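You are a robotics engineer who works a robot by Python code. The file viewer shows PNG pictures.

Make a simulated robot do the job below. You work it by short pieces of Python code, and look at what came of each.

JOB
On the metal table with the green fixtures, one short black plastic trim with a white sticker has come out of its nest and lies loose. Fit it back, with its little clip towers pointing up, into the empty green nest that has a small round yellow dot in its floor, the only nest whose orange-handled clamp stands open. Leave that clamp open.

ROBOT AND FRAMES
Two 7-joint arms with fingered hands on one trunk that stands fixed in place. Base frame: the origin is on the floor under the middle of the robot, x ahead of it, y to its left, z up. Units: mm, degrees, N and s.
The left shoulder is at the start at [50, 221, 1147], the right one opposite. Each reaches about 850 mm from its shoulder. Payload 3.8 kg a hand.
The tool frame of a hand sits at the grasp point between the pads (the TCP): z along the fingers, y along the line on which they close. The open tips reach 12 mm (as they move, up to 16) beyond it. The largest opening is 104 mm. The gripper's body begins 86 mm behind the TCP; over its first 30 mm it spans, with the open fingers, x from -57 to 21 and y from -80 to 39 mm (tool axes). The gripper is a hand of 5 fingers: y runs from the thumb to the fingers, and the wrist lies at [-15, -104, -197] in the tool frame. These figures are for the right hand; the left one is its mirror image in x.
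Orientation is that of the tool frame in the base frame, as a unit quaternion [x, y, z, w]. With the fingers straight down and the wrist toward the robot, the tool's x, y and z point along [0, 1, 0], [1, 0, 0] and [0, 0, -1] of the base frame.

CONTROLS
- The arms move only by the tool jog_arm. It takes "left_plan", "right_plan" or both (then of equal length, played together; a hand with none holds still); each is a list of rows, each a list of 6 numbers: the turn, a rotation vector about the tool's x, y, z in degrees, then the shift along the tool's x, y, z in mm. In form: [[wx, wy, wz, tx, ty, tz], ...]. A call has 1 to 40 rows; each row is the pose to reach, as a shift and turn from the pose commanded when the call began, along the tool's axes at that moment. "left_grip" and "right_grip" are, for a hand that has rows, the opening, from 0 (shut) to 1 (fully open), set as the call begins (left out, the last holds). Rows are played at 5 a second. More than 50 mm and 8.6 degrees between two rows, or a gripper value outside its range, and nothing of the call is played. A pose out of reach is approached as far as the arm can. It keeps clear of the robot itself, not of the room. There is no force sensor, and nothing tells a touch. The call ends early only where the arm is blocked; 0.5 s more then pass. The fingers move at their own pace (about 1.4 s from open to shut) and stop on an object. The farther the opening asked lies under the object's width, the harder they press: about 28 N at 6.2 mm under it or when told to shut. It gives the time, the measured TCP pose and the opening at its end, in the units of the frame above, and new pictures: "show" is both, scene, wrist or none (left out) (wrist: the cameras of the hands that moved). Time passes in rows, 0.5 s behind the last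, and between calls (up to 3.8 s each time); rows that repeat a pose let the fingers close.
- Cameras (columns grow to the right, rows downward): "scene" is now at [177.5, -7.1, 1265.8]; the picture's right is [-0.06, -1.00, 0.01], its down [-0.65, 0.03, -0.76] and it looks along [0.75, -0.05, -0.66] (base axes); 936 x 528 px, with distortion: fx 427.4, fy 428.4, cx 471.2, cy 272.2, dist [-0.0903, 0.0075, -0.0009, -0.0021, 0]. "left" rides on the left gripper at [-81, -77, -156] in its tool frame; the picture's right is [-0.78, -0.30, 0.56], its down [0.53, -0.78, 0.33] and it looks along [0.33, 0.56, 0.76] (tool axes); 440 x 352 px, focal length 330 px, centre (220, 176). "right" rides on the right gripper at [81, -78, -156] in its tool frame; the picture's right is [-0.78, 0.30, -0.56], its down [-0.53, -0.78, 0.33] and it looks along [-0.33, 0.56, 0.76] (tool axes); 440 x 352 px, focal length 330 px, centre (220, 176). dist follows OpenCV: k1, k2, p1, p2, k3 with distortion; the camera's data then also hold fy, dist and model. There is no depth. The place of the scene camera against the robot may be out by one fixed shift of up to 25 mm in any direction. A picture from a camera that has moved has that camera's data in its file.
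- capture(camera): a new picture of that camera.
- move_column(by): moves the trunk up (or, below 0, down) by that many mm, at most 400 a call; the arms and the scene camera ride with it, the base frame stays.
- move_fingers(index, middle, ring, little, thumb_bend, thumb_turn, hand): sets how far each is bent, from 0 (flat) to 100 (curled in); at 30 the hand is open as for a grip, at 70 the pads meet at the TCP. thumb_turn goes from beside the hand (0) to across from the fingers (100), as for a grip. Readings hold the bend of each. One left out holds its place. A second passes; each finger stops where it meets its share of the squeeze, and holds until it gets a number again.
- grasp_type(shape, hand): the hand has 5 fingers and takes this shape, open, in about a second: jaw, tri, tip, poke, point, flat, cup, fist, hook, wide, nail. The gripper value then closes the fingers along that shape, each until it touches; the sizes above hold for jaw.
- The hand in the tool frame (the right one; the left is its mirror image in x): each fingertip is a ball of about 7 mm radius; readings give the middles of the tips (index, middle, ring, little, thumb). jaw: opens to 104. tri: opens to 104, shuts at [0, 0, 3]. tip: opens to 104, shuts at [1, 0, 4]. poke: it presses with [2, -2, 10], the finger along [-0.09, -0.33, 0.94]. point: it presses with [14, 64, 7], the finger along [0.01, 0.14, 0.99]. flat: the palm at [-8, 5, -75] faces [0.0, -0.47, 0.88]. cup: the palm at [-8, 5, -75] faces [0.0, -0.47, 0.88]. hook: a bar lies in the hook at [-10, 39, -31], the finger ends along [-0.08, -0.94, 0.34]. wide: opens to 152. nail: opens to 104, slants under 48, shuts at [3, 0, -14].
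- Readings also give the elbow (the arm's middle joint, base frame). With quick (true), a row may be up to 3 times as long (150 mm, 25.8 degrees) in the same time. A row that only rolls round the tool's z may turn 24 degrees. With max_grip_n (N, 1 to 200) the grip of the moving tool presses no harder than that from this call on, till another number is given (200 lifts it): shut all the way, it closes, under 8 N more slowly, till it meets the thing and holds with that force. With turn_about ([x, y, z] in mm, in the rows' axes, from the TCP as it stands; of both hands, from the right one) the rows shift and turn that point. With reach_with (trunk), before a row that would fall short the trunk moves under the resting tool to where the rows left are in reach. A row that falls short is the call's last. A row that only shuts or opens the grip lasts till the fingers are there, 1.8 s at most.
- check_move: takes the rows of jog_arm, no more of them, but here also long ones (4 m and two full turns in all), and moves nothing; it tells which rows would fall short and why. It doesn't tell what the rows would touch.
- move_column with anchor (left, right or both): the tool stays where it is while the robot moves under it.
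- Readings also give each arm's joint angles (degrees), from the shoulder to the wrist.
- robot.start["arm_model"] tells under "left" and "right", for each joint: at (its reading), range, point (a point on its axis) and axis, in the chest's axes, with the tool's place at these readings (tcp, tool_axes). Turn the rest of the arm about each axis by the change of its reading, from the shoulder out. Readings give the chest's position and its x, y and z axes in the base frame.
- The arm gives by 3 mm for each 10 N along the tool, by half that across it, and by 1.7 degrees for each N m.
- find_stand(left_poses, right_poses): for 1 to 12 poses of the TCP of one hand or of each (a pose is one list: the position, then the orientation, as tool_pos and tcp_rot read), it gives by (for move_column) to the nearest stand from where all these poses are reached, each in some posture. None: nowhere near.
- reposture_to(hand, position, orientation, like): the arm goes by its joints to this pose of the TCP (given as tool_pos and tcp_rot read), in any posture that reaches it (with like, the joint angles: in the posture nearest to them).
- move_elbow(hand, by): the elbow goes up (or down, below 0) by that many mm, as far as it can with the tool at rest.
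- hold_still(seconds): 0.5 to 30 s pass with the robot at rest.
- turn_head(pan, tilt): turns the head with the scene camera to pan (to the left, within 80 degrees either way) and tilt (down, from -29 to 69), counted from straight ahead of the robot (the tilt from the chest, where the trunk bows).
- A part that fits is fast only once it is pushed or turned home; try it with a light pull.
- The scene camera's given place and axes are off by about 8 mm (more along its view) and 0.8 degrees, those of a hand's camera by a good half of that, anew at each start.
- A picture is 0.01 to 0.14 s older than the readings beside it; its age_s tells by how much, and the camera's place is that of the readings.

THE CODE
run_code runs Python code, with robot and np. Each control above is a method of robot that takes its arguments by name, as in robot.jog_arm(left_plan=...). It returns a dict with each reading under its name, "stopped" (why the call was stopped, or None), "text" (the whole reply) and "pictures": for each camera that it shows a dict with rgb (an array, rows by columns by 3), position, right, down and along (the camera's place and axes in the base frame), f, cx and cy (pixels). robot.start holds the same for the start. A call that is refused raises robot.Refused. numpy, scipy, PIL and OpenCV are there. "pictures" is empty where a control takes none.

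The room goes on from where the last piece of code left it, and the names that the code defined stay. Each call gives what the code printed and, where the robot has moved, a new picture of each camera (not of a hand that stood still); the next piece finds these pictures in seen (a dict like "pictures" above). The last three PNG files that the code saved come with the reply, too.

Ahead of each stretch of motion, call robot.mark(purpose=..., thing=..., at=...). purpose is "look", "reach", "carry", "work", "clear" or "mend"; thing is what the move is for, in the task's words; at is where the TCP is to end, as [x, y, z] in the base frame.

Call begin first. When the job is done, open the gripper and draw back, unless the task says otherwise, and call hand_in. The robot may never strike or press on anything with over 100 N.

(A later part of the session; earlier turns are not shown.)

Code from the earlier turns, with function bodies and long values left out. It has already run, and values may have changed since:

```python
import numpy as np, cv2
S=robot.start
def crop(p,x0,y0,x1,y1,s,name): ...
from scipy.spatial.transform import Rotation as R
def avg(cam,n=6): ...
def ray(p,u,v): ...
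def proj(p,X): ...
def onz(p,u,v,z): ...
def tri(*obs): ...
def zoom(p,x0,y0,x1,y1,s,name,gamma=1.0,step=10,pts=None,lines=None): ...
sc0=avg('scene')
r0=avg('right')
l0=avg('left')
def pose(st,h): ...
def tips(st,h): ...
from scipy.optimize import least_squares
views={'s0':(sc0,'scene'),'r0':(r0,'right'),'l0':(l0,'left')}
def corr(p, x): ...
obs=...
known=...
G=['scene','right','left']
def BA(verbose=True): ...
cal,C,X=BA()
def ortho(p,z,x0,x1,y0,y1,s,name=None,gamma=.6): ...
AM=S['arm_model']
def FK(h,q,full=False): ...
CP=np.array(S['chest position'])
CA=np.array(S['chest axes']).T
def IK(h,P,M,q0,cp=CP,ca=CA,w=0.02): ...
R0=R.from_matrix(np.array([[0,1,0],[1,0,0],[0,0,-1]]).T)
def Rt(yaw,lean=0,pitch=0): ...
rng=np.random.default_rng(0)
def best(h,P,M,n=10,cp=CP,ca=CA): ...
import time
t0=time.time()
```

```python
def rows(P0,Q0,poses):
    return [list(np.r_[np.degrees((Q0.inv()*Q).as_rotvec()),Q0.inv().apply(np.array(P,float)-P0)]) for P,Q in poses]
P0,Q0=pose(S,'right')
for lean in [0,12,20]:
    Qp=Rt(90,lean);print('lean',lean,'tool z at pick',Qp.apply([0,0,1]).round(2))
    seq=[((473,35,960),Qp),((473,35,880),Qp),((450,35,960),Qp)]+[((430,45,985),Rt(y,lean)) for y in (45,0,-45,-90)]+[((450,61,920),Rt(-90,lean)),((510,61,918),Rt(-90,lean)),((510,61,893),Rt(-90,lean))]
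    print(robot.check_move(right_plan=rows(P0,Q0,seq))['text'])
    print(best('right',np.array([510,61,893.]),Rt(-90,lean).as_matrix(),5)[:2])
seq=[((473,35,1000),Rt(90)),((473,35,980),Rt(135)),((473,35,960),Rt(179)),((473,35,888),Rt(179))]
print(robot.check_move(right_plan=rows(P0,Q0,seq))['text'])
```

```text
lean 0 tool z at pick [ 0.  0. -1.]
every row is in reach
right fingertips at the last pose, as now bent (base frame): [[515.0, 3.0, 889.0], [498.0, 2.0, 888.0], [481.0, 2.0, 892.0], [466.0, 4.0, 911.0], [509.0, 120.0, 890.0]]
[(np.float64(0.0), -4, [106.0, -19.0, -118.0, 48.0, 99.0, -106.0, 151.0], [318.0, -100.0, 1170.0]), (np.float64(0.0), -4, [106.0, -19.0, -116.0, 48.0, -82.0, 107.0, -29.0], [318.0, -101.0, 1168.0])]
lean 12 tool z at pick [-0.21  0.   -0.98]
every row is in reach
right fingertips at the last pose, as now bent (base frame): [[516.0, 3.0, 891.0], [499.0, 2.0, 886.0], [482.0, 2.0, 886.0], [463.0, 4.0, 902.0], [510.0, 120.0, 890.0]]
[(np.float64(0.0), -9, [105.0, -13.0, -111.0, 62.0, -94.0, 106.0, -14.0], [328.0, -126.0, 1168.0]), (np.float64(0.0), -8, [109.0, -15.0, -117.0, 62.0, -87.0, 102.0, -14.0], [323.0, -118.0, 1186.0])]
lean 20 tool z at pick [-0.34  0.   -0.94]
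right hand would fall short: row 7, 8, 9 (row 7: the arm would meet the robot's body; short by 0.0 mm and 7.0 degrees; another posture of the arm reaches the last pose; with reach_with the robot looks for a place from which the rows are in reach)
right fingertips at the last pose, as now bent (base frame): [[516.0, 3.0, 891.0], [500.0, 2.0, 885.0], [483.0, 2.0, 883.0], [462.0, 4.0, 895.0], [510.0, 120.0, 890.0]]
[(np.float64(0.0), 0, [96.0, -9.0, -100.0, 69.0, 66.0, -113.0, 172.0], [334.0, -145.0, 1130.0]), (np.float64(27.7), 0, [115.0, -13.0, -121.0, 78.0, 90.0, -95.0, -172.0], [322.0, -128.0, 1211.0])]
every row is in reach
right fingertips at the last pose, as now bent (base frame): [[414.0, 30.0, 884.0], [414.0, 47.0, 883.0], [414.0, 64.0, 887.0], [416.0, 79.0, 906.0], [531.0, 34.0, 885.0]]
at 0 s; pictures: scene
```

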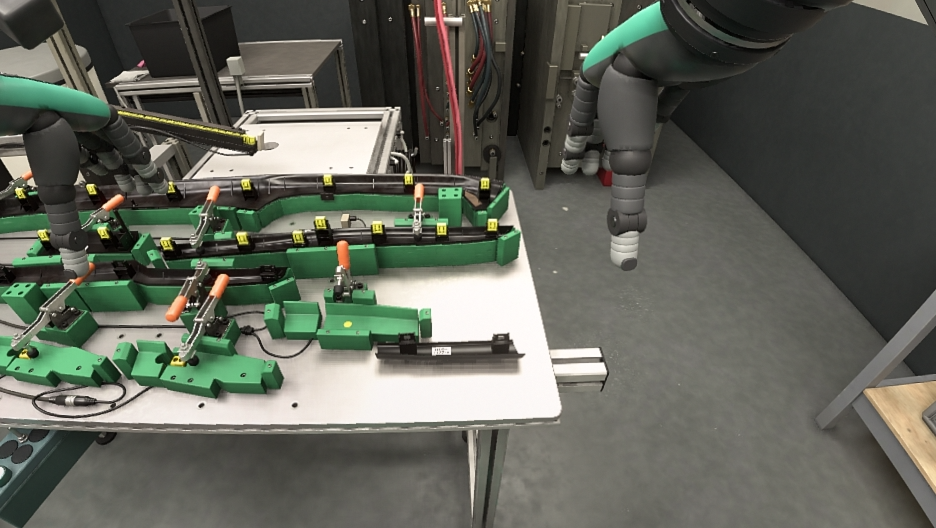

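```python
Pr,Qr=pose(S,'right');Pl,Ql=pose(S,'left')
T=lambda X_:Qr.inv().apply(X_-Pr).round(1)
s=C['s0'];r=C['r0']
for n,a,b in [('th IP disc',(612.8,221),(193.5,331)),('th MCP',(629.5,161),(265,310)),('ix DIP disc',(564.3,152),(240.5,149)),('ix PIP disc',(568.5,127),(261.5,139))]:
    Xx,e=tri((s,*a),(r,*b));print(n,T(Xx),e)
zoom(sc0,540,0,760,290,4,'a.png',0.6)
zoom(r0,150,90,440,352,4,'b.png',0.6)
zoom(sc0,0,60,190,300,5,'c.png',0.6)
```

```text
th IP disc [  9.9 -54.  -20.2] [0.2, 0.2]
th MCP [  3.6 -43.1 -52.9] [1.4, 1.4]
ix DIP disc [ 14.4  49.1 -13.5] [0.4, 0.4]
ix PIP disc [ 15.7  43.7 -35.7] [0.7, 0.7]
at 0 s; pictures: a.png, b.png, c.png
```

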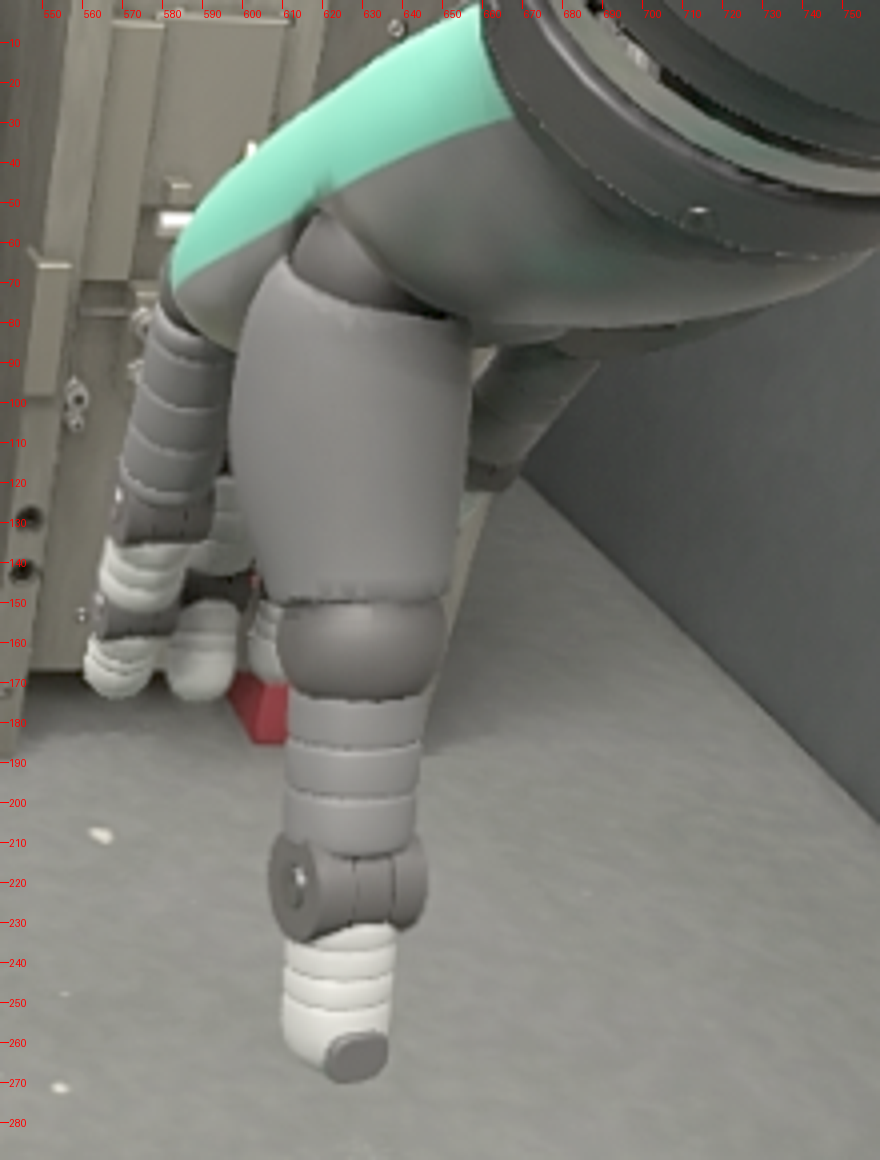

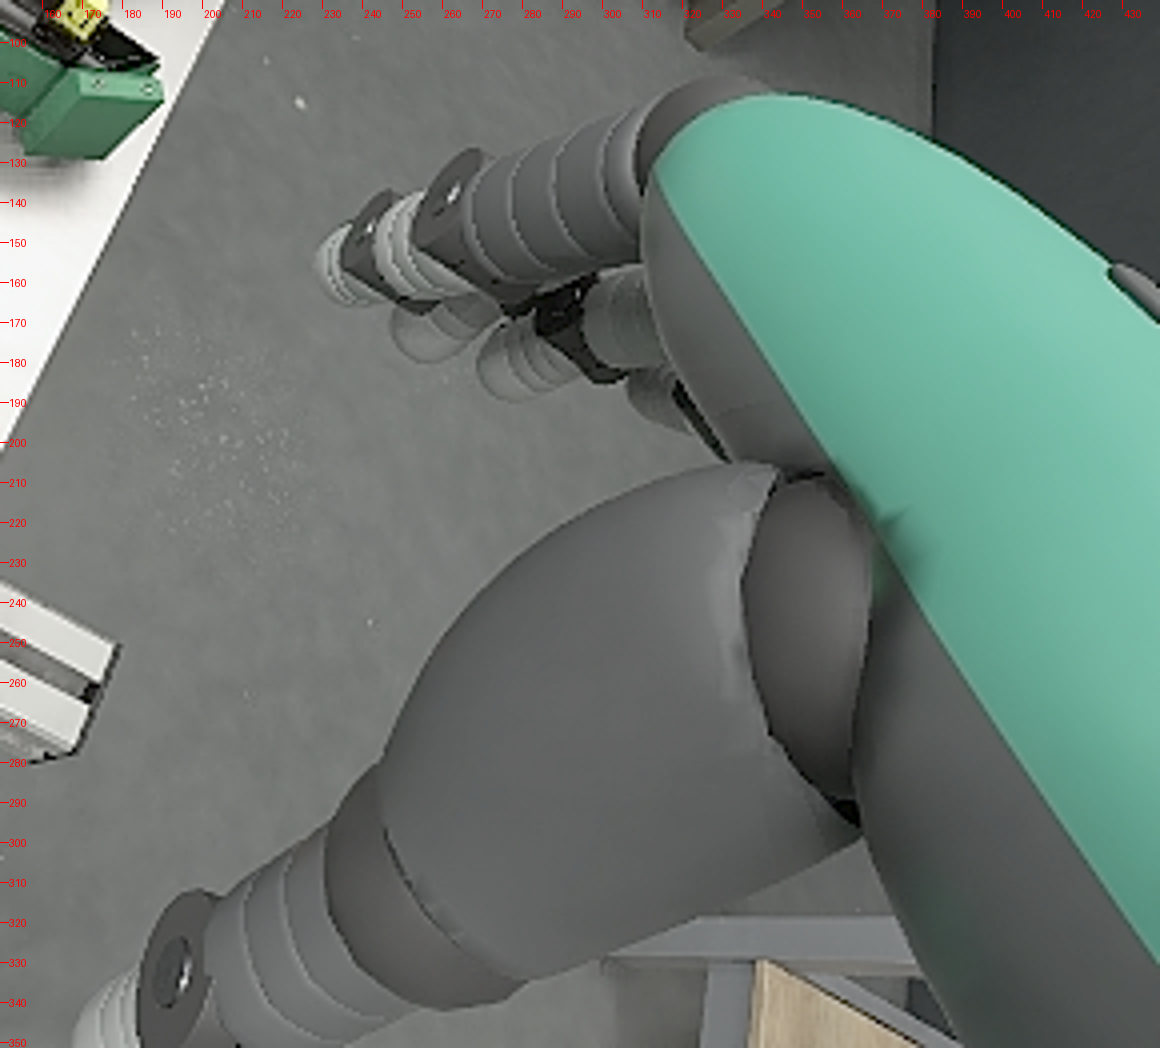

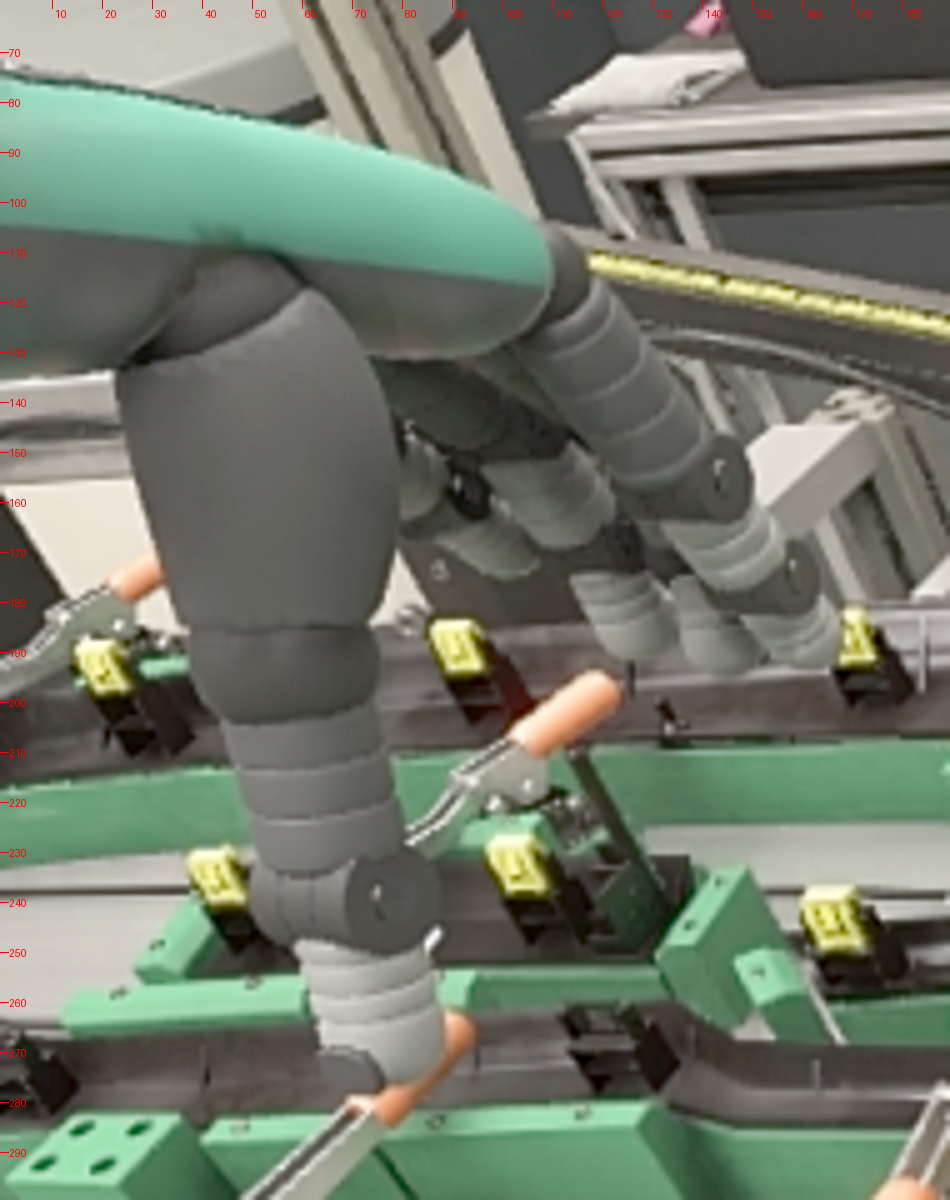

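```python
from scipy.spatial.transform import Slerp
from scipy.interpolate import PchipInterpolator
robot.mark(purpose='reach',thing='loose black trim',at=[473,35,880])
st=robot.grasp_type(shape='tip',hand='right')
print(st['text'])
cmd=[np.array([415.2,-116.1,1101.7]),Rt(0)]
def path(way,step=25,dstep=7.5,ease=True,n=None):
    # way: list of (x,y,z,yaw,lean,pitch); smooth path through them
    W=np.array(way,float)
    d=np.maximum(np.linalg.norm(np.diff(W[:,:3],axis=0),axis=1)/step,np.linalg.norm(np.diff(W[:,3:],axis=0),axis=1)/dstep)
    s_=np.r_[0,np.cumsum(d)];f=PchipInterpolator(s_,W) if len(W)>2 else (lambda t:W[0]+(W[1]-W[0])*t/s_[-1])
    N=n or int(np.ceil(s_[-1]))+(1 if ease else 0)
    k=np.ones(N)
    if ease and N>=3: k[0]=k[-1]=0.5
    ts=np.cumsum(k)/k.sum()*s_[-1]
    return [np.array(f(t)) for t in ts]
cur=np.array([415.2,-116.1,1101.7,0,0,0.])
def plan(way,**k):
    W=path([cur]+list(way),**k)
    return W,rows(cur[:3],Rt(*cur[3:]),[(w[:3],Rt(*w[3:])) for w in W])
def go(way,grip=None,force=None,**k):
    global cur,st
    W,rw=plan(way,**k);a={}
    if grip is not None:a['right_grip']=grip
    if force is not None:a['max_grip_n']=force
    st=robot.jog_arm(right_plan=rw,**a);cur=W[-1].copy()
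    P,Q=pose(st,'right')
    print('stopped',st['stopped'],'rows',len(rw),'t',st['time'],'pos',P,'err',(P-cur[:3]).round(1),np.degrees((Q*Rt(*cur[3:]).inv()).as_rotvec()).round(2))
    print({k:st[k] for k in ['right_opening','right_fingertips','right_joint angles','right_elbow','chest position','left_tool_pos']})
    return st
W,rw=plan([(440,-35,1020,45,3,0)])
print(robot.check_move(right_plan=rw)['text'])
go([(440,-35,1020,45,3,0)],grip=0.42)
st1=st;r1=avg('right');sc1=avg('scene')
```

```text
time: 0.9
left_tool_pos: [459.1, 264.2, 1062.6]
left_tcp_rot: [0.708, 0.707, 0.0, 0.001]
left_opening: 103.6
left_shape: jaw
left_bend: [30.0, 30.0, 30.0, 30.0, 30.0, 97.0]
left_fingertips: [[-6.1, 57.8, 3.0], [11.2, 59.2, 3.5], [28.1, 59.9, 0.1], [43.2, 56.5, -18.9], [0.0, -58.8, 2.2]]
left_joint angles: [48.5, 49.1, -8.5, 127.3, 53.8, -110.8, 35.0]
left_elbow: [196.9, 436.5, 1016.9]
right_tool_pos: [415.1, -116.1, 1101.7]
right_tcp_rot: [0.707, 0.707, 0.0, 0.0]
right_opening: 103.2
right_shape: tip
right_bend: [31.0, 90.0, 92.0, 92.0, 30.0, 97.0]
right_fingertips: [[0.2, 57.3, 3.2], [-8.8, -2.9, -43.6], [-24.6, -8.2, -49.9], [-36.2, -8.3, -55.7], [0.0, -58.9, 1.9]]
right_joint angles: [84.8, 42.5, -45.9, 130.8, 65.0, -115.2, 68.5]
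right_elbow: [279.0, -402.6, 1112.8]
trunk travel left (down, up): [-225.0, 231.0]
chest position: [11.6, 0.7, 1151.5]
chest axes: [[0.99, 0.0, -0.141], [0.0, 1.0, 0.0], [0.141, 0.0, 0.99]]
head pan, tilt: [-3.4, 32.9]
every row is in reach
right fingertips at the last pose, as now bent (base frame): [[480.0, 6.0, 1016.0], [445.0, -45.0, 1062.0], [453.0, -61.0, 1068.0], [460.0, -70.0, 1073.0], [398.0, -77.0, 1017.0]]
stopped None rows 8 t 3.0 pos [ 439.4  -35.5 1018.7] err [-0.6 -0.5 -1.3] [ 0.1  -0.06 -0.08]
{'right_opening': 43.4, 'right_fingertips': [[0.1, 28.8, 3.7], [-8.9, -4.4, -45.9], [-25.9, -7.1, -54.9], [-36.9, -8.0, -61.5], [0.8, -29.2, 3.3]], 'right_joint angles': [75.2, 43.1, -53.6, 122.5, 71.6, -81.3, 27.0], 'right_elbow': [270.1, -401.2, 1078.4], 'chest position': [11.5, 0.7, 1151.7], 'left_tool_pos': [459.3, 264.2, 1062.6]}
at 3 s; pictures: scene, right
```

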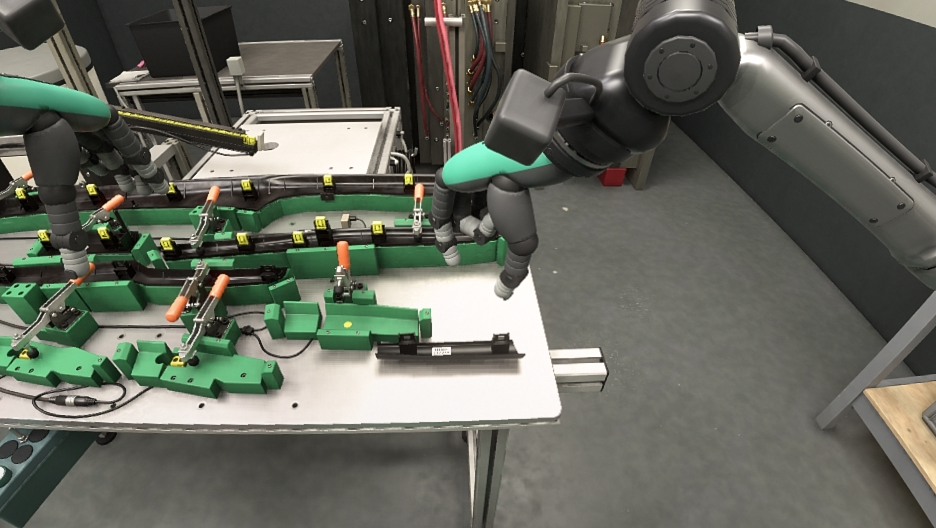

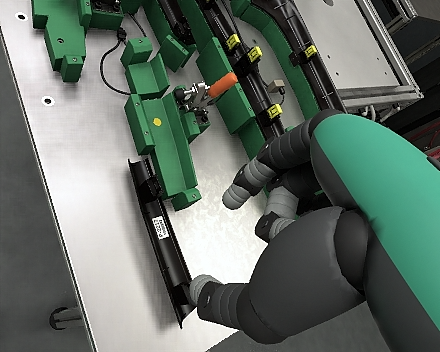

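```python
zoom(r1,115,30,245,150,10,'a.png',0.7,step=5)
zoom(r1,120,140,210,250,12,'b.png',0.45,step=5)
zoom(r1,145,235,225,335,12,'c.png',0.45,step=5)
print({k:v for k,v in r1.items() if k!='rgb'})
```

```text
{'position': array([ 332.7,  -38.4, 1177.8]), 'right': array([ 0.7778, -0.3588,  0.516 ]), 'down': array([-0.1834, -0.9148, -0.3597]), 'along': array([ 0.6012,  0.1851, -0.7774]), 'f': 330.2, 'cx': 220.0, 'cy': 176.0, 'age_s': 0.043}
at 3 s; pictures: a.png, b.png, c.png
```

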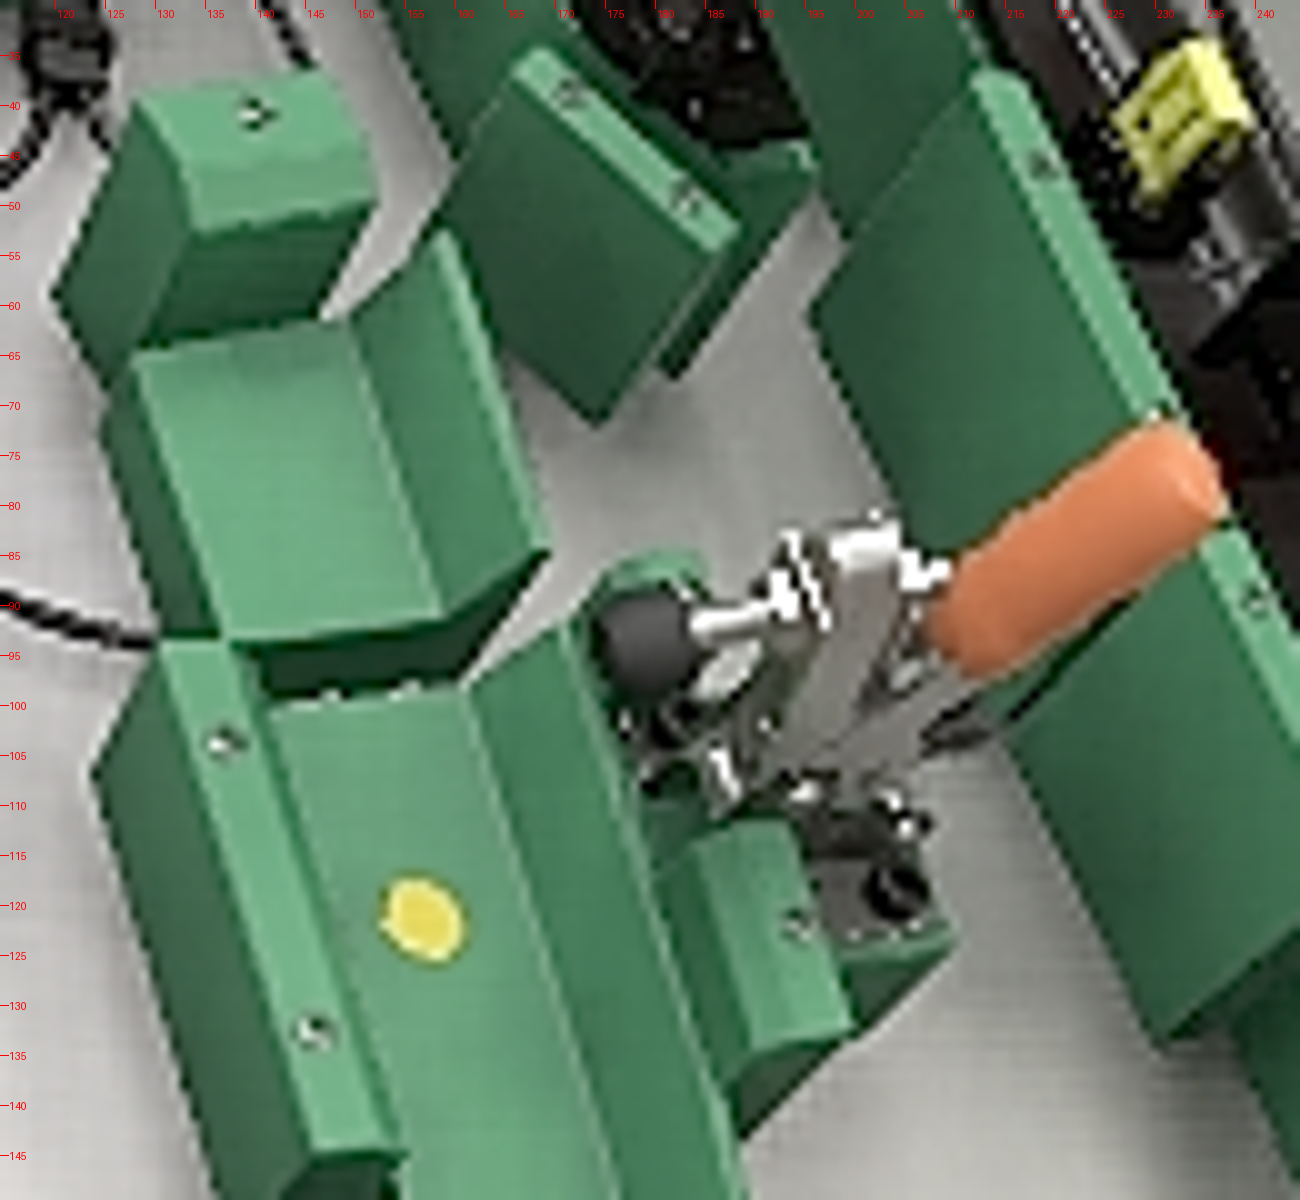

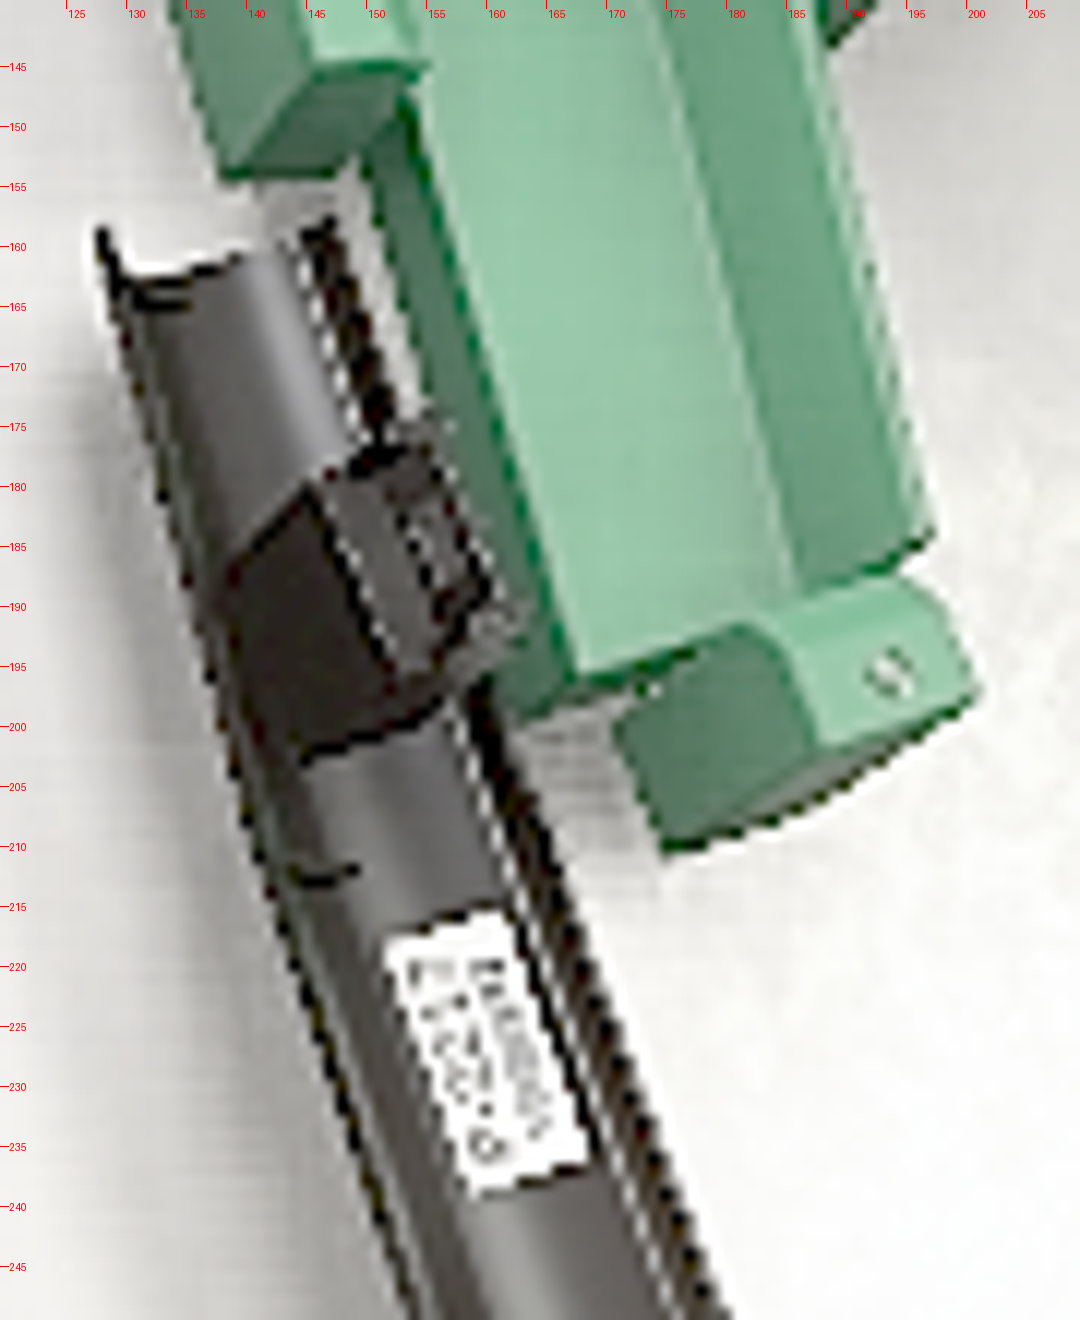

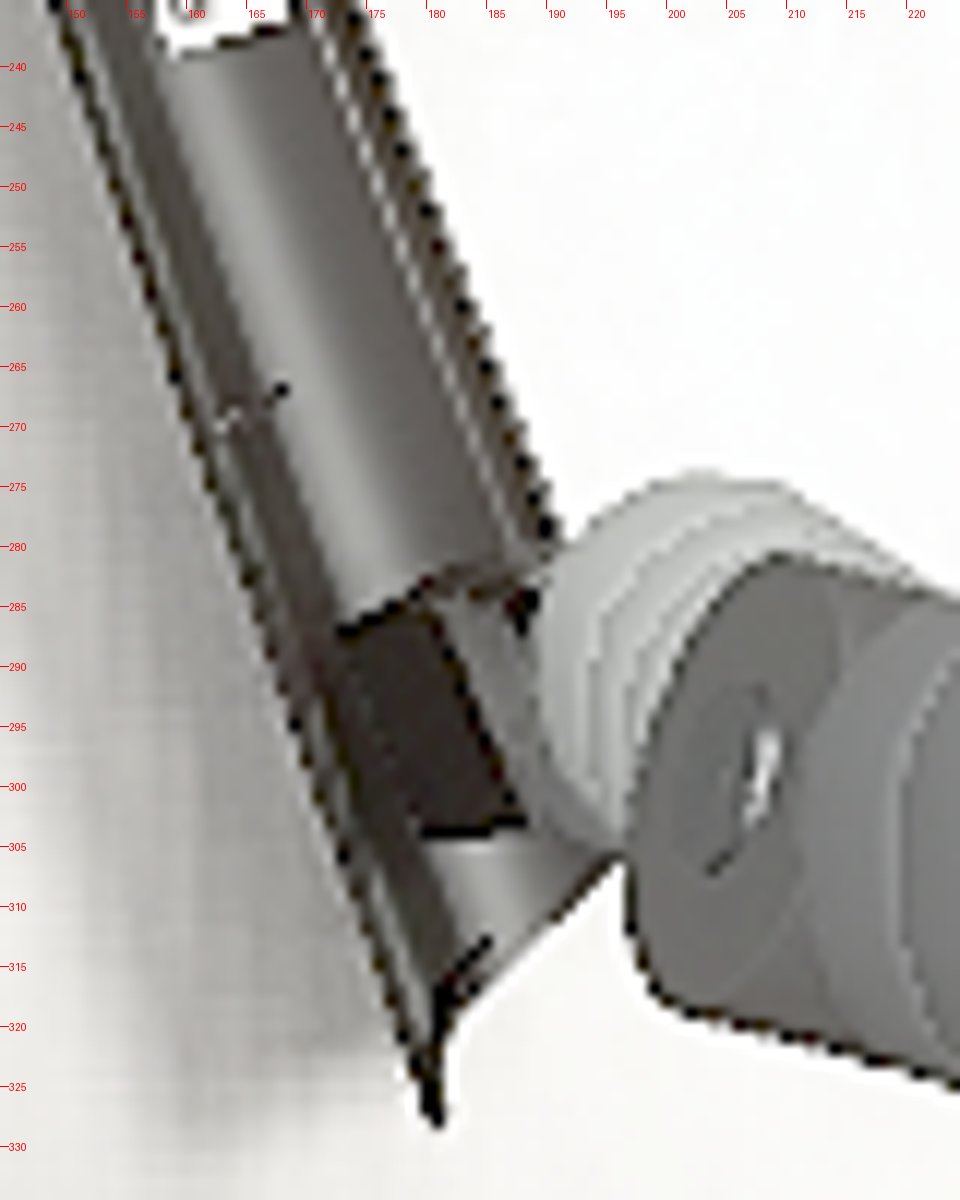

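```python
views['r1']=(r1,'right')
def add(v,d):
    for n,uv in d.items(): obs.setdefault(n,{})[v]=uv
add('r1',{'scrL':(139.9,40.8),'blkLbot':(119.5,58.8),'blkLtop':(127.7,39.5),'f1':(171.6,38.8),'f2':(183.2,49.3),'pNL':(127.7,65),'pNR':(137,93.7),'pCL':(149.5,61.7),'pCR':(158.7,91),
 'pTL':(159,52.3),'pTR':(169.3,84.5),'fbTL':(130.2,93.7),'fbBL':(123.5,106.7),'a3':(240,89.2),'handle':(233.5,76.5),
 'scrR':(193.6,195.6),'blkRbot':(175,210.7),'blkRtop':(187.7,201.7),'floorNR':(167.7,195.7),'wallR':(197.2,184),
 'st1':(161,215.2),'st2':(168.6,236.3),'st3':(158.8,239),'st4':(151.4,217.8),'trimNR':(180.7,328.5),
 'dot':(156.8,121.3),'fs1':(136.9,103.6),'fs2':(145.9,132.4),'scrB2':(194.3,121.7),'fbTR':(145.6,144.6),'fbBR':(138,154.5),'trimNL':(127.8,158.2),'trimFL':(147.2,157.2),
 'twA':(145.2,179.5),'twB':(152.6,196.7),'twC':(155,174),'twD':(163,191.5),'twE':(144.7,203),'twF':(138.3,186.7),'rubber':(179,93.7),'blkLin1':(133.7,53),'blkLin2':(152,49.7),
 'mCL':(161.3,98.3),'mCR':(186.5,189.5),'mTL':(171,91.5),'blkRfar':(201.3,197.5),'twRA':(180,283.7),'twRB':(188.3,303),'a4':(219,46),'boltR':(204.2,118.4),'bb2a':(189.5,135),'bb2b':(199.7,132.3)})
add('s0',{'dot':(347.3,323.7),'fs1':(327.4,331.2),'fs2':(357.5,331.9),'scrB2':(363.3,290.6),'fbTR':(368.5,335.3),'fbBR':(371,349.5),'trimNL':(374.6,352.4),'trimFL':(376.7,341.8),
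 'twA':(399,344.3),'twB':(415.5,343.7),'twC':(398.7,332.5),'twD':(413.8,331.7),'rubber':(338,289),'blkLin1':(277.5,319),'blkLin2':(279,304),'mCL':(326,314.5),'mCR':(417.5,319.3),'mTL':(324.3,302.5),'blkRfar':(430.3,307.8),
 'twRA':(491.3,344.5),'twRB':(508,343.6),'a4':(297,249.3),'boltR':(359.4,285.3),'bb2a':(372,298.3),'bb2b':(373.7,289.7)})
add('r0',{'blkRfar':(50,136.5),'twRA':(84.5,208.3),'twRB':(99.5,215.5)})
add('l0',{'mCL':(405,154.3),'mTL':(397,143),'rubber':(435.5,122),'blkLin1':(368.5,192),'blkLin2':(351.5,176)})
for n in ['twE','twF']: obs.pop(n)
cal,C,X=BA()
```

```text
[[-0.27  0.31 -1.08  3.87 14.68 -5.17]
 [-0.41 -0.08  0.55 -0.93 -0.58  4.7 ]
 [ 0.13 -0.55 -0.31 -1.21  1.46  0.98]] 107.64351669416584
scrR [510.4  14.9 892.5] [2.1 0.8 3.5] [0.1, 0.1, 0.2]
blkRbot [503.3  10.7 857.2] [2.  0.8 4. ] [0.1, 0.1, 0.1]
blkRtop [503.2  10.9 889.5] [2.  0.8 3.5] [0.5, 0.4, 0.3]
floorNR [493.7  26.  871.5] [1.9 0.9 3.7] [0.2, 0.2, 0.1]
wallR [523.9  26.8 884.7] [2.3 0.9 3.7] [0.3, 0.2, 0.5]
trimNR [457.5 -95.2 877.5] [1.4 0.7 3.5] [0.1, 0.2, 0.2]
trimFR [492.1 -86.5 861.1] [1.9 0.8 4. ] [0.1, 0.1]
st1 [483.5   9.9 862.6] [1.8 0.8 3.8] [0.3, 0.4, 0.1]
st2 [484.8 -12.9 860.2] [1.7 0.6 3.8] [0.3, 0.1, 0.2]
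st3 [473.5 -12.5 859.8] [1.6 0.6 3.8] [0.2, 0.2, 0.3]
st4 [474.3  10.2 858.7] [1.7 0.8 3.8] [0.6, 0.1, 0.4]
a1 [623.3  98.7 905.2] [3.3 1.2 3.6] [0.5, 0.2, 0.2]
a2 [620.6 125.7 906.3] [3.3 1.4 3.6] [0.2, 0.2]
a3 [647.8 146.5 878.9] [5.4 2.1 6.1] [11.8, 5.7, 3.4]
h1 [749.4  -5.5 915.3] [7.7 1.3 6.2] [0.2, 0.1]
h2 [748.  -25.2 917.3] [7.7 1.3 6.3] [0.2, 0.2]
h3 [731.4  -5.6 916.5] [7.  1.3 5.9] [0.2, 0.1]
h4 [732.2 -24.2 916.3] [7.1 1.2 6. ] [0.1, 0.1]
e1 [640.6 -91.1 904.9] [4.3 1.3 4.8] [0.1, 0.1]
e2 [ 650.  -106.6  907.1] [4.6 1.4 4.9] [0.0, 0.0]
e3 [720.3 -64.7 893.4] [6.7 1.4 6.2] [0.1, 0.1]
e4 [674.2  48.1 912.5] [5.1 1.4 4.9] [0.2, 0.2]
e5 [672.3   5.  913.2] [5.  1.1 4.9] [0.1, 0.1]
e6 [739.3 -85.3 899.7] [7.5 1.6 6.5] [0.0, 0.0]
e7 [ 776.3 -105.5  898.1] [9.2 2.  7.4] [0.1, 0.1]
scrL [517.  201.7 892.6] [2.2 2.  3. ] [0.2, 0.1, 0.1]
scrB1 [544.1 133.9 899.7] [2.4 1.4 3.3] [0.0, 0.0]
f1 [560.6 207.3 892.2] [2.7 2.1 3.3] [0.2, 0.1, 0.1]
f2 [571.2 192.8 892.3] [2.7 2.  3.3] [0.1, 0.0, 0.1]
hole [610.3 151.4 854.5] [3.6 1.7 4.5] [0.2, 0.2]
pNL [502.9 184.9 871.5] [2.  1.9 3.2] [0.4, 0.2, 0.3]
pNR [501.6 147.6 871.7] [1.9 1.6 3.2] [0.4, 0.1, 0.3]
pCL [533.6 191.1 869.6] [2.3 2.  3.4] [0.3, 0.2, 0.1]
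pCR [529.6 149.5 871.9] [2.2 1.6 3.4] [0.2, 0.1, 0.2]
pTL [541.8 193.5 884.1] [2.4 2.  3.3] [0.2, 0.4, 0.3]
pTR [538.7 149.9 884.1] [2.3 1.6 3.3] [0.2, 0.1, 0.3]
blkLbot [503.6 203.4 857.7] [2.1 2.1 3.4] [0.3, 0.1, 0.2]
blkLtop [503.3 203.  892.1] [2. 2. 3.] [0.3, 0.1, 0.3]
handle [571.2 113.6 950.4] [2.5 1.2 2.7] [0.6, 0.4, 0.3]
fbTL [487.4 140.4 883.3] [1.8 1.5 3. ] [0.3, 0.2, 0.1]
fbBL [487.3 140.  858. ] [1.8 1.6 3.4] [0.1, 0.1, 0.1]
dot [512.2 110.6 872.6] [2.5 1.7 3.9] [0.1, 0.1]
fs1 [490.3 127.7 884.5] [2.2 1.7 3.6] [0.1, 0.1]
fs2 [487.7  92.9 885.8] [2.2 1.4 3.6] [0.1, 0.2]
scrB2 [538.1  90.7 902.5] [3.  1.5 3.9] [0.1, 0.1]
fbTR [482.9  80.  885.2] [2.1 1.3 3.6] [0.2, 0.2]
fbBR [484.2  80.9 858.1] [2.1 1.4 4. ] [0.2, 0.2]
trimNL [462.8  71.2 879.4] [1.8 1.3 3.5] [0.2, 0.2]
trimFL [490.3  73.9 864.4] [2.2 1.3 4. ] [0.0, 0.0]
twA [470.6  44.8 883.3] [1.9 1.  3.6] [0.1, 0.1]
twB [472.9  26.8 881. ] [2.  0.9 3.7] [0.1, 0.1]
twC [475.3  44.1 897.7] [2.  1.  3.5] [0.0, 0.0]
twD [479.5  27.2 893.2] [2.2 1.  3.7] [0.7, 0.8]
rubber [517.7 113.4 923.9] [2.  1.3 2.8] [0.3, 0.5, 0.1]
blkLin1 [506.5 188.5 888.3] [2.  1.9 3. ] [0.2, 0.2, 0.1]
blkLin2 [530.1 193.3 889. ] [2.3 1.9 3.1] [0.2, 0.3, 0.4]
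mCL [529.5 140.1 870.7] [2.2 1.6 3.4] [0.3, 0.2, 0.4]
mCR [515.7  26.6 874.6] [2.7 1.  4.3] [0.0, 0.0]
mTL [538.  141.  883.1] [2.3 1.5 3.3] [0.3, 0.1, 0.3]
blkRfar [517.9  10.6 892. ] [2.2 0.7 3.6] [0.4, 0.2, 0.2]
twRA [470.1 -59.5 879.7] [1.6 0.6 3.6] [0.2, 0.7, 0.8]
twRB [471.3 -78.2 879.3] [1.5 0.6 3.5] [0.2, 0.2, 0.3]
a4 [617.3 189.7 904.7] [4.2 2.6 4.1] [0.2, 0.2]
boltR [567.4 102.2 883.9] [3.6 1.7 4.4] [0.1, 0.1]
bb2a [531.4  79.9 895.2] [3.  1.5 4. ] [0.5, 0.5]
bb2b [541.3  78.8 900.4] [3.1 1.4 4. ] [0.1, 0.1]
[[0.8, 0.8], [-1.6, -0.1], [1.1, 1.0], [-0.1, -0.6], [0.8, -0.1], [0.5, -0.8], [-0.4, -1.3], [-0.3, 0.1], [-0.2, 0.1], [-2.1, 0.6], [-1.5, -3.0], [-1.5, 1.0]]
at 3 s; pictures: none, as the robot has not moved
```

```python
obs['a3'].pop('r1');obs['a2']['r1']=(240,89.2)
from scipy.sparse import lil_matrix
level=[['blkRbot','blkLbot','fbBL','fbBR','hole'],['h1','h2','h3','h4']]
def BA(verbose=True,show=None):
    names=[n for n in obs if len(obs[n])>1];V=list(views);nv=len(V);o=18+6*nv
    X0=np.array([tri(*[(views[v][0],*uv) for v,uv in obs[n].items()])[0] for n in names])
    def cams(x): return {v:corr(corr(p,x[18+6*i:24+6*i]),x[6*G.index(g):6*G.index(g)+6]) for i,(v,(p,g)) in enumerate(views.items())}
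    IDX={v:[i for i,n in enumerate(names) if v in obs[n]] for v in V}
    UV={v:np.array([obs[names[i]][v] for i in IDX[v]]) for v in V}
    def res(x):
        C=cams(x);X=x[o:].reshape(-1,3);r=[]
        for v in V:
            if IDX[v]: r.append(((proj(C[v],X[IDX[v]])-UV[v])/0.4).ravel())
        for v,P,uv,s in known: r.append((proj(C[v],P)[0]-uv)/s)
        r.append(x[:6]/[.6,.6,.6,14,14,14]);r.append(x[6:12]/[.35,.35,.35,3,3,4]);r.append(x[12:18]/[.35,.35,.35,3,3,4])
        r.append((x[18:o].reshape(-1,6)/[.05,.05,.05,.3,.3,.3]).ravel())
        for L in level:
            z=np.array([X[names.index(n),2] for n in L if n in names]);r.append((z-z.mean())/0.4)
        return np.concatenate(r)
    s=least_squares(res,np.r_[np.zeros(o),X0.ravel()],loss='soft_l1',f_scale=2,max_nfev=30)
    C=cams(s.x);X=dict(zip(names,s.x[o:].reshape(-1,3)))
    cov=np.linalg.inv(s.jac.T@s.jac);sd=np.sqrt(np.diag(cov))[o:].reshape(-1,3)
    if verbose:
        print(s.x[:18].reshape(3,6).round(2),s.cost)
        for i,n in enumerate(names):
            e=[round(float(np.linalg.norm(proj(C[v],X[n])[0]-uv)),1) for v,uv in obs[n].items()]
            if show is None or n in show or max(e)>1: print(n,X[n].round(1),sd[i].round(1),e)
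        print([ (proj(C[v],P)[0]-uv).round(1).tolist() for v,P,uv,s_ in known])
    return s.x[:18].reshape(3,6),C,X
key=['dot','blkRbot','blkLbot','hole','floorNR','pNL','trimNR','trimFR','trimNL','trimFL','twA','twB','twC','twD','rubber','scrR','scrL','st1','st2','st3','st4']
cal,C,X=BA(show=key)
s1=corr(sc1,cal[0])
zoom(sc1,425,205,545,310,10,'a.png',0.7,step=5,pts=proj(s1,tips(st1,'right')))
zoom(r1,180,150,290,330,6,'b.png',0.7,step=5,pts=proj(C['r1'],tips(st1,'right')))
```

```text
[[ 9.200e-01  1.400e-01 -1.430e+00  5.340e+00  1.996e+01 -1.550e+00]
 [-1.700e-01  2.300e-01  1.000e-02 -2.660e+00 -5.200e-01 -2.000e-01]
 [ 1.700e-01  1.800e-01 -6.800e-01  4.180e+00  8.900e-01 -4.550e+00]] 80.34938469300768
scrR [499.5  13.2 910.9] [2.2 0.7 3.3] [0.1, 0.3, 0.3]
blkRbot [492.2   8.8 878.9] [2.  0.7 3.4] [0.1, 0.1, 0.1]
floorNR [483.4  23.5 891.3] [2.1 0.8 3.5] [0.3, 0.4, 0.1]
trimNR [450.3 -92.2 896. ] [1.7 0.9 3.4] [0.0, 0.3, 0.3]
trimFR [482.9 -83.6 881.8] [2.1 0.9 3.7] [0.3, 0.2]
st1 [473.8   8.  882.9] [2.  0.7 3.6] [0.4, 0.5, 0.2]
st2 [475.2 -13.6 880.8] [2.  0.7 3.6] [0.2, 0.1, 0.3]
st3 [464.5 -13.4 880.3] [1.9 0.7 3.6] [0.2, 0.2, 0.3]
st4 [465.1   8.2 879.1] [1.9 0.8 3.6] [0.6, 0.1, 0.4]
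a2 [604.2 117.9 921.3] [3.7 1.4 4. ] [3.4, 0.5, 2.4]
scrL [503.7 190.1 911.5] [2.4 2.  3.1] [0.0, 0.1, 0.2]
hole [590.3 142.2 879. ] [3.1 1.6 3.4] [0.3, 0.2]
pNL [490.6 173.9 891.5] [2.3 1.9 3.3] [0.5, 0.2, 0.2]
blkLbot [490.9 191.1 878.9] [2.3 2.1 3.4] [0.3, 0.1, 0.2]
dot [500.  103.6 892.8] [2.6 1.5 3.6] [0.0, 0.1]
trimNL [453.8  66.3 897.8] [2.  1.1 3.4] [0.1, 0.1]
trimFL [479.7  68.7 884.7] [2.3 1.2 3.7] [0.0, 0.1]
twA [461.5  41.2 901.5] [2.  1.  3.4] [0.1, 0.2]
twB [463.9  24.1 899.5] [2.1 0.8 3.5] [0.1, 0.2]
twC [466.   40.7 915. ] [2.1 0.9 3.3] [0.0, 0.1]
twD [470.   24.6 911. ] [2.2 0.9 3.4] [0.7, 0.7]
rubber [505.2 106.8 940.8] [2.3 1.3 2.8] [0.4, 0.3, 0.0]
[[1.6, 3.1], [-0.7, 2.3], [2.2, 3.4], [1.1, 0.1], [0.1, 0.6], [-0.2, -0.3], [-0.9, -0.9], [-0.6, 0.0], [-3.9, -1.4], [-1.4, 1.3], [-1.4, -2.4], [-1.9, 1.5]]
at 3 s; pictures: a.png, b.png
```

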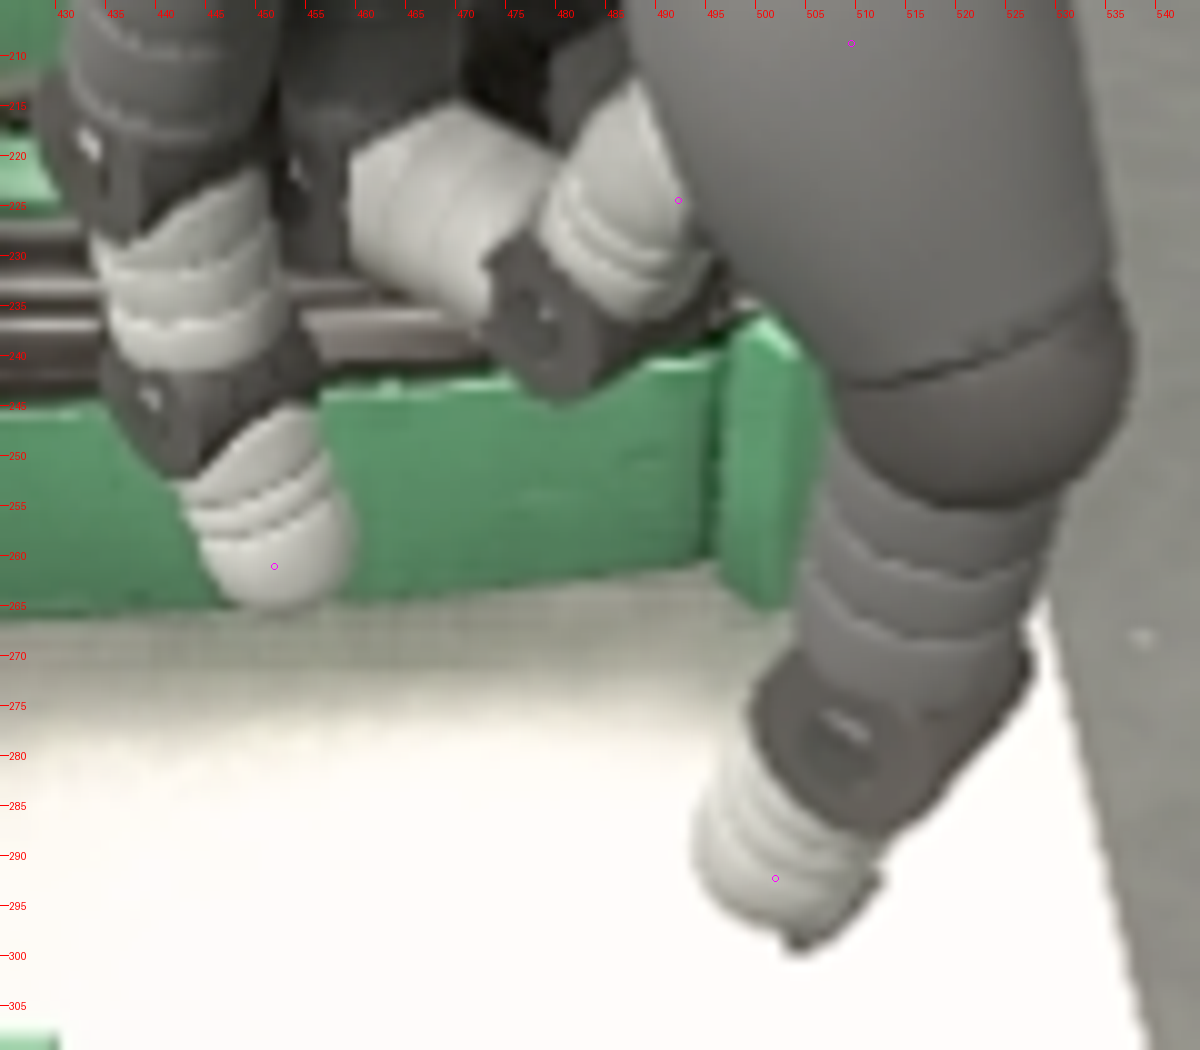

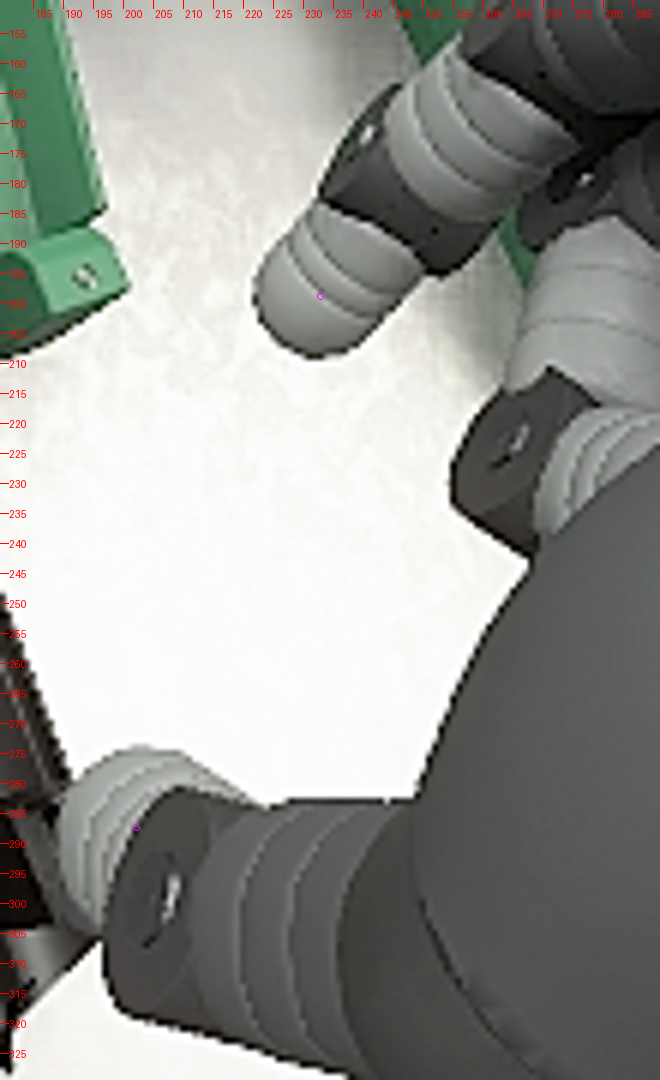

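```python
t1=tips(st1,'right')
known+= [('s0',t1[0],(452.2,258.2),1),('s0',t1[4],(502.3,289),1),('r1',t1[0],(232.2,198.3),1),('r1',t1[4],(202.5,287.5),1.5)]
import inspect
def BA(verbose=True,show=None,loss='linear'):
    names=[n for n in obs if len(obs[n])>1];V=list(views);nv=len(V);o=18+6*nv
    X0=np.array([tri(*[(corr(views[v][0],cal[G.index(views[v][1])]),*uv) for v,uv in obs[n].items()])[0] for n in names])
    def cams(x): return {v:corr(corr(p,x[18+6*i:24+6*i]),x[6*G.index(g):6*G.index(g)+6]) for i,(v,(p,g)) in enumerate(views.items())}
    IDX={v:[i for i,n in enumerate(names) if v in obs[n]] for v in V}
    UV={v:np.array([obs[names[i]][v] for i in IDX[v]]) for v in V}
    def res(x):
        C=cams(x);X=x[o:].reshape(-1,3);r=[]
        for v in V:
            if IDX[v]: r.append(((proj(C[v],X[IDX[v]])-UV[v])/0.4).ravel())
        for v,P,uv,s in known: r.append((proj(C[v],P)[0]-uv)/s)
        r.append(x[:6]/[.6,.6,.6,14,14,14]);r.append(x[6:12]/[.35,.35,.35,3,3,4]);r.append(x[12:18]/[.35,.35,.35,3,3,4])
        r.append((x[18:o].reshape(-1,6)/[.07,.07,.07,.4,.4,.4]).ravel())
        for L in level:
            z=np.array([X[names.index(n),2] for n in L if n in names]);r.append((z-z.mean())/0.5)
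        return np.concatenate(r)
    s=least_squares(res,np.r_[cal.ravel(),np.zeros(6*nv),X0.ravel()],method='lm')
    C=cams(s.x);X=dict(zip(names,s.x[o:].reshape(-1,3)))
    cov=np.linalg.inv(s.jac.T@s.jac);sd=np.sqrt(np.diag(cov))[o:].reshape(-1,3)
    if verbose:
        print(s.x[:18].reshape(3,6).round(2).tolist(),s.cost)
        for i,n in enumerate(names):
            e=[round(float(np.linalg.norm(proj(C[v],X[n])[0]-uv)),1) for v,uv in obs[n].items()]
            if show is None or n in show or max(e)>1: print(n,X[n].round(1),sd[i].round(1),e)
        print([ (proj(C[v],P)[0]-uv).round(1).tolist() for v,P,uv,s_ in known])
    return s.x[:18].reshape(3,6),C,X
obs['a2'].pop('r1')
cal,C,X=BA(show=key+['a1','a2','a3','a4'])
print(proj(C['r1'],[X['a1'],X['a2'],X['a3'],X['a4']]))
zoom(r1,200,20,290,150,8,'a.png',0.7,step=5,pts=proj(C['r1'],[X['a1'],X['a2'],X['a3'],X['a4']]))
```

```text
[[0.19, 0.19, -1.05, 4.75, 17.57, -4.43], [-0.31, 0.05, 0.48, -1.74, -0.55, 3.58], [0.09, -0.21, -0.26, -1.31, 0.5, 1.03]] 38.12051209302704
scrR [508.2  14.8 896.6] [1.9 0.6 2.8] [0.1, 0.2, 0.2]
blkRbot [501.   10.6 862.4] [1.7 0.6 2.8] [0.1, 0.1, 0.0]
floorNR [491.7  25.7 875.9] [1.8 0.7 2.9] [0.2, 0.2, 0.1]
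trimNR [456.2 -94.3 881.2] [1.4 0.7 2.8] [0.1, 0.2, 0.2]
trimFR [490.3 -85.5 865.5] [1.8 0.8 3.2] [0.1, 0.1]
st1 [481.6   9.8 867.1] [1.7 0.6 3. ] [0.3, 0.4, 0.2]
st2 [482.9 -12.7 864.7] [1.7 0.6 3.1] [0.3, 0.1, 0.3]
st3 [471.8 -12.4 864.3] [1.6 0.5 3. ] [0.2, 0.2, 0.3]
st4 [472.5  10.  863.2] [1.6 0.6 3. ] [0.6, 0.1, 0.4]
a1 [619.2  97.8 909.9] [2.8 1.  2.8] [0.3, 0.2, 0.1]
a2 [616.7 124.4 910.6] [2.8 1.2 2.8] [0.1, 0.1]
a3 [615.8 150.8 909.8] [2.9 1.3 2.9] [0.1, 0.1]
scrL [514.6 199.5 897. ] [2.  1.6 2.6] [0.1, 0.1, 0.1]
hole [604.6 149.5 862.2] [2.6 1.4 2.9] [0.3, 0.2]
pNL [500.7 182.9 876. ] [1.9 1.6 2.7] [0.5, 0.2, 0.3]
blkLbot [501.3 201.1 862.4] [1.9 1.7 2.8] [0.2, 0.1, 0.2]
dot [510.  109.4 877.1] [2.3 1.3 3.2] [0.1, 0.1]
trimNL [461.1  70.5 883.3] [1.7 0.9 2.8] [0.1, 0.1]
trimFL [488.4  73.1 868.9] [2.  1.  3.2] [0.0, 0.0]
twA [469.   44.4 887.1] [1.7 0.8 2.9] [0.1, 0.1]
twB [471.3  26.5 884.8] [1.8 0.7 2.9] [0.1, 0.2]
twC [473.7  43.7 901.3] [1.8 0.8 2.7] [0.0, 0.0]
twD [477.9  27.  896.7] [1.8 0.7 2.9] [0.7, 0.8]
rubber [515.6 112.3 927.4] [1.9 1.  2.3] [0.3, 0.4, 0.1]
a4 [614.3 188.1 909. ] [3.6 2.2 3.3] [0.1, 0.1]
[[0.7, 0.6], [-1.7, -0.3], [1.0, 0.7], [-0.1, -2.0], [1.1, 0.3], [0.8, -0.4], [0.1, -0.9], [0.3, 0.4], [-0.6, -0.5], [-1.4, 0.9], [-0.9, -2.8], [-1.0, 1.2], [0.1, 0.3], [-0.1, 0.3], [0.4, -0.7], [-0.7, 0.7]]
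[[249.72571899 108.21978388]
 [240.19407531  89.01619486]
 [231.28133359  71.02740191]
 [218.95851811  46.0506402 ]]
at 3 s; pictures: a.png
```

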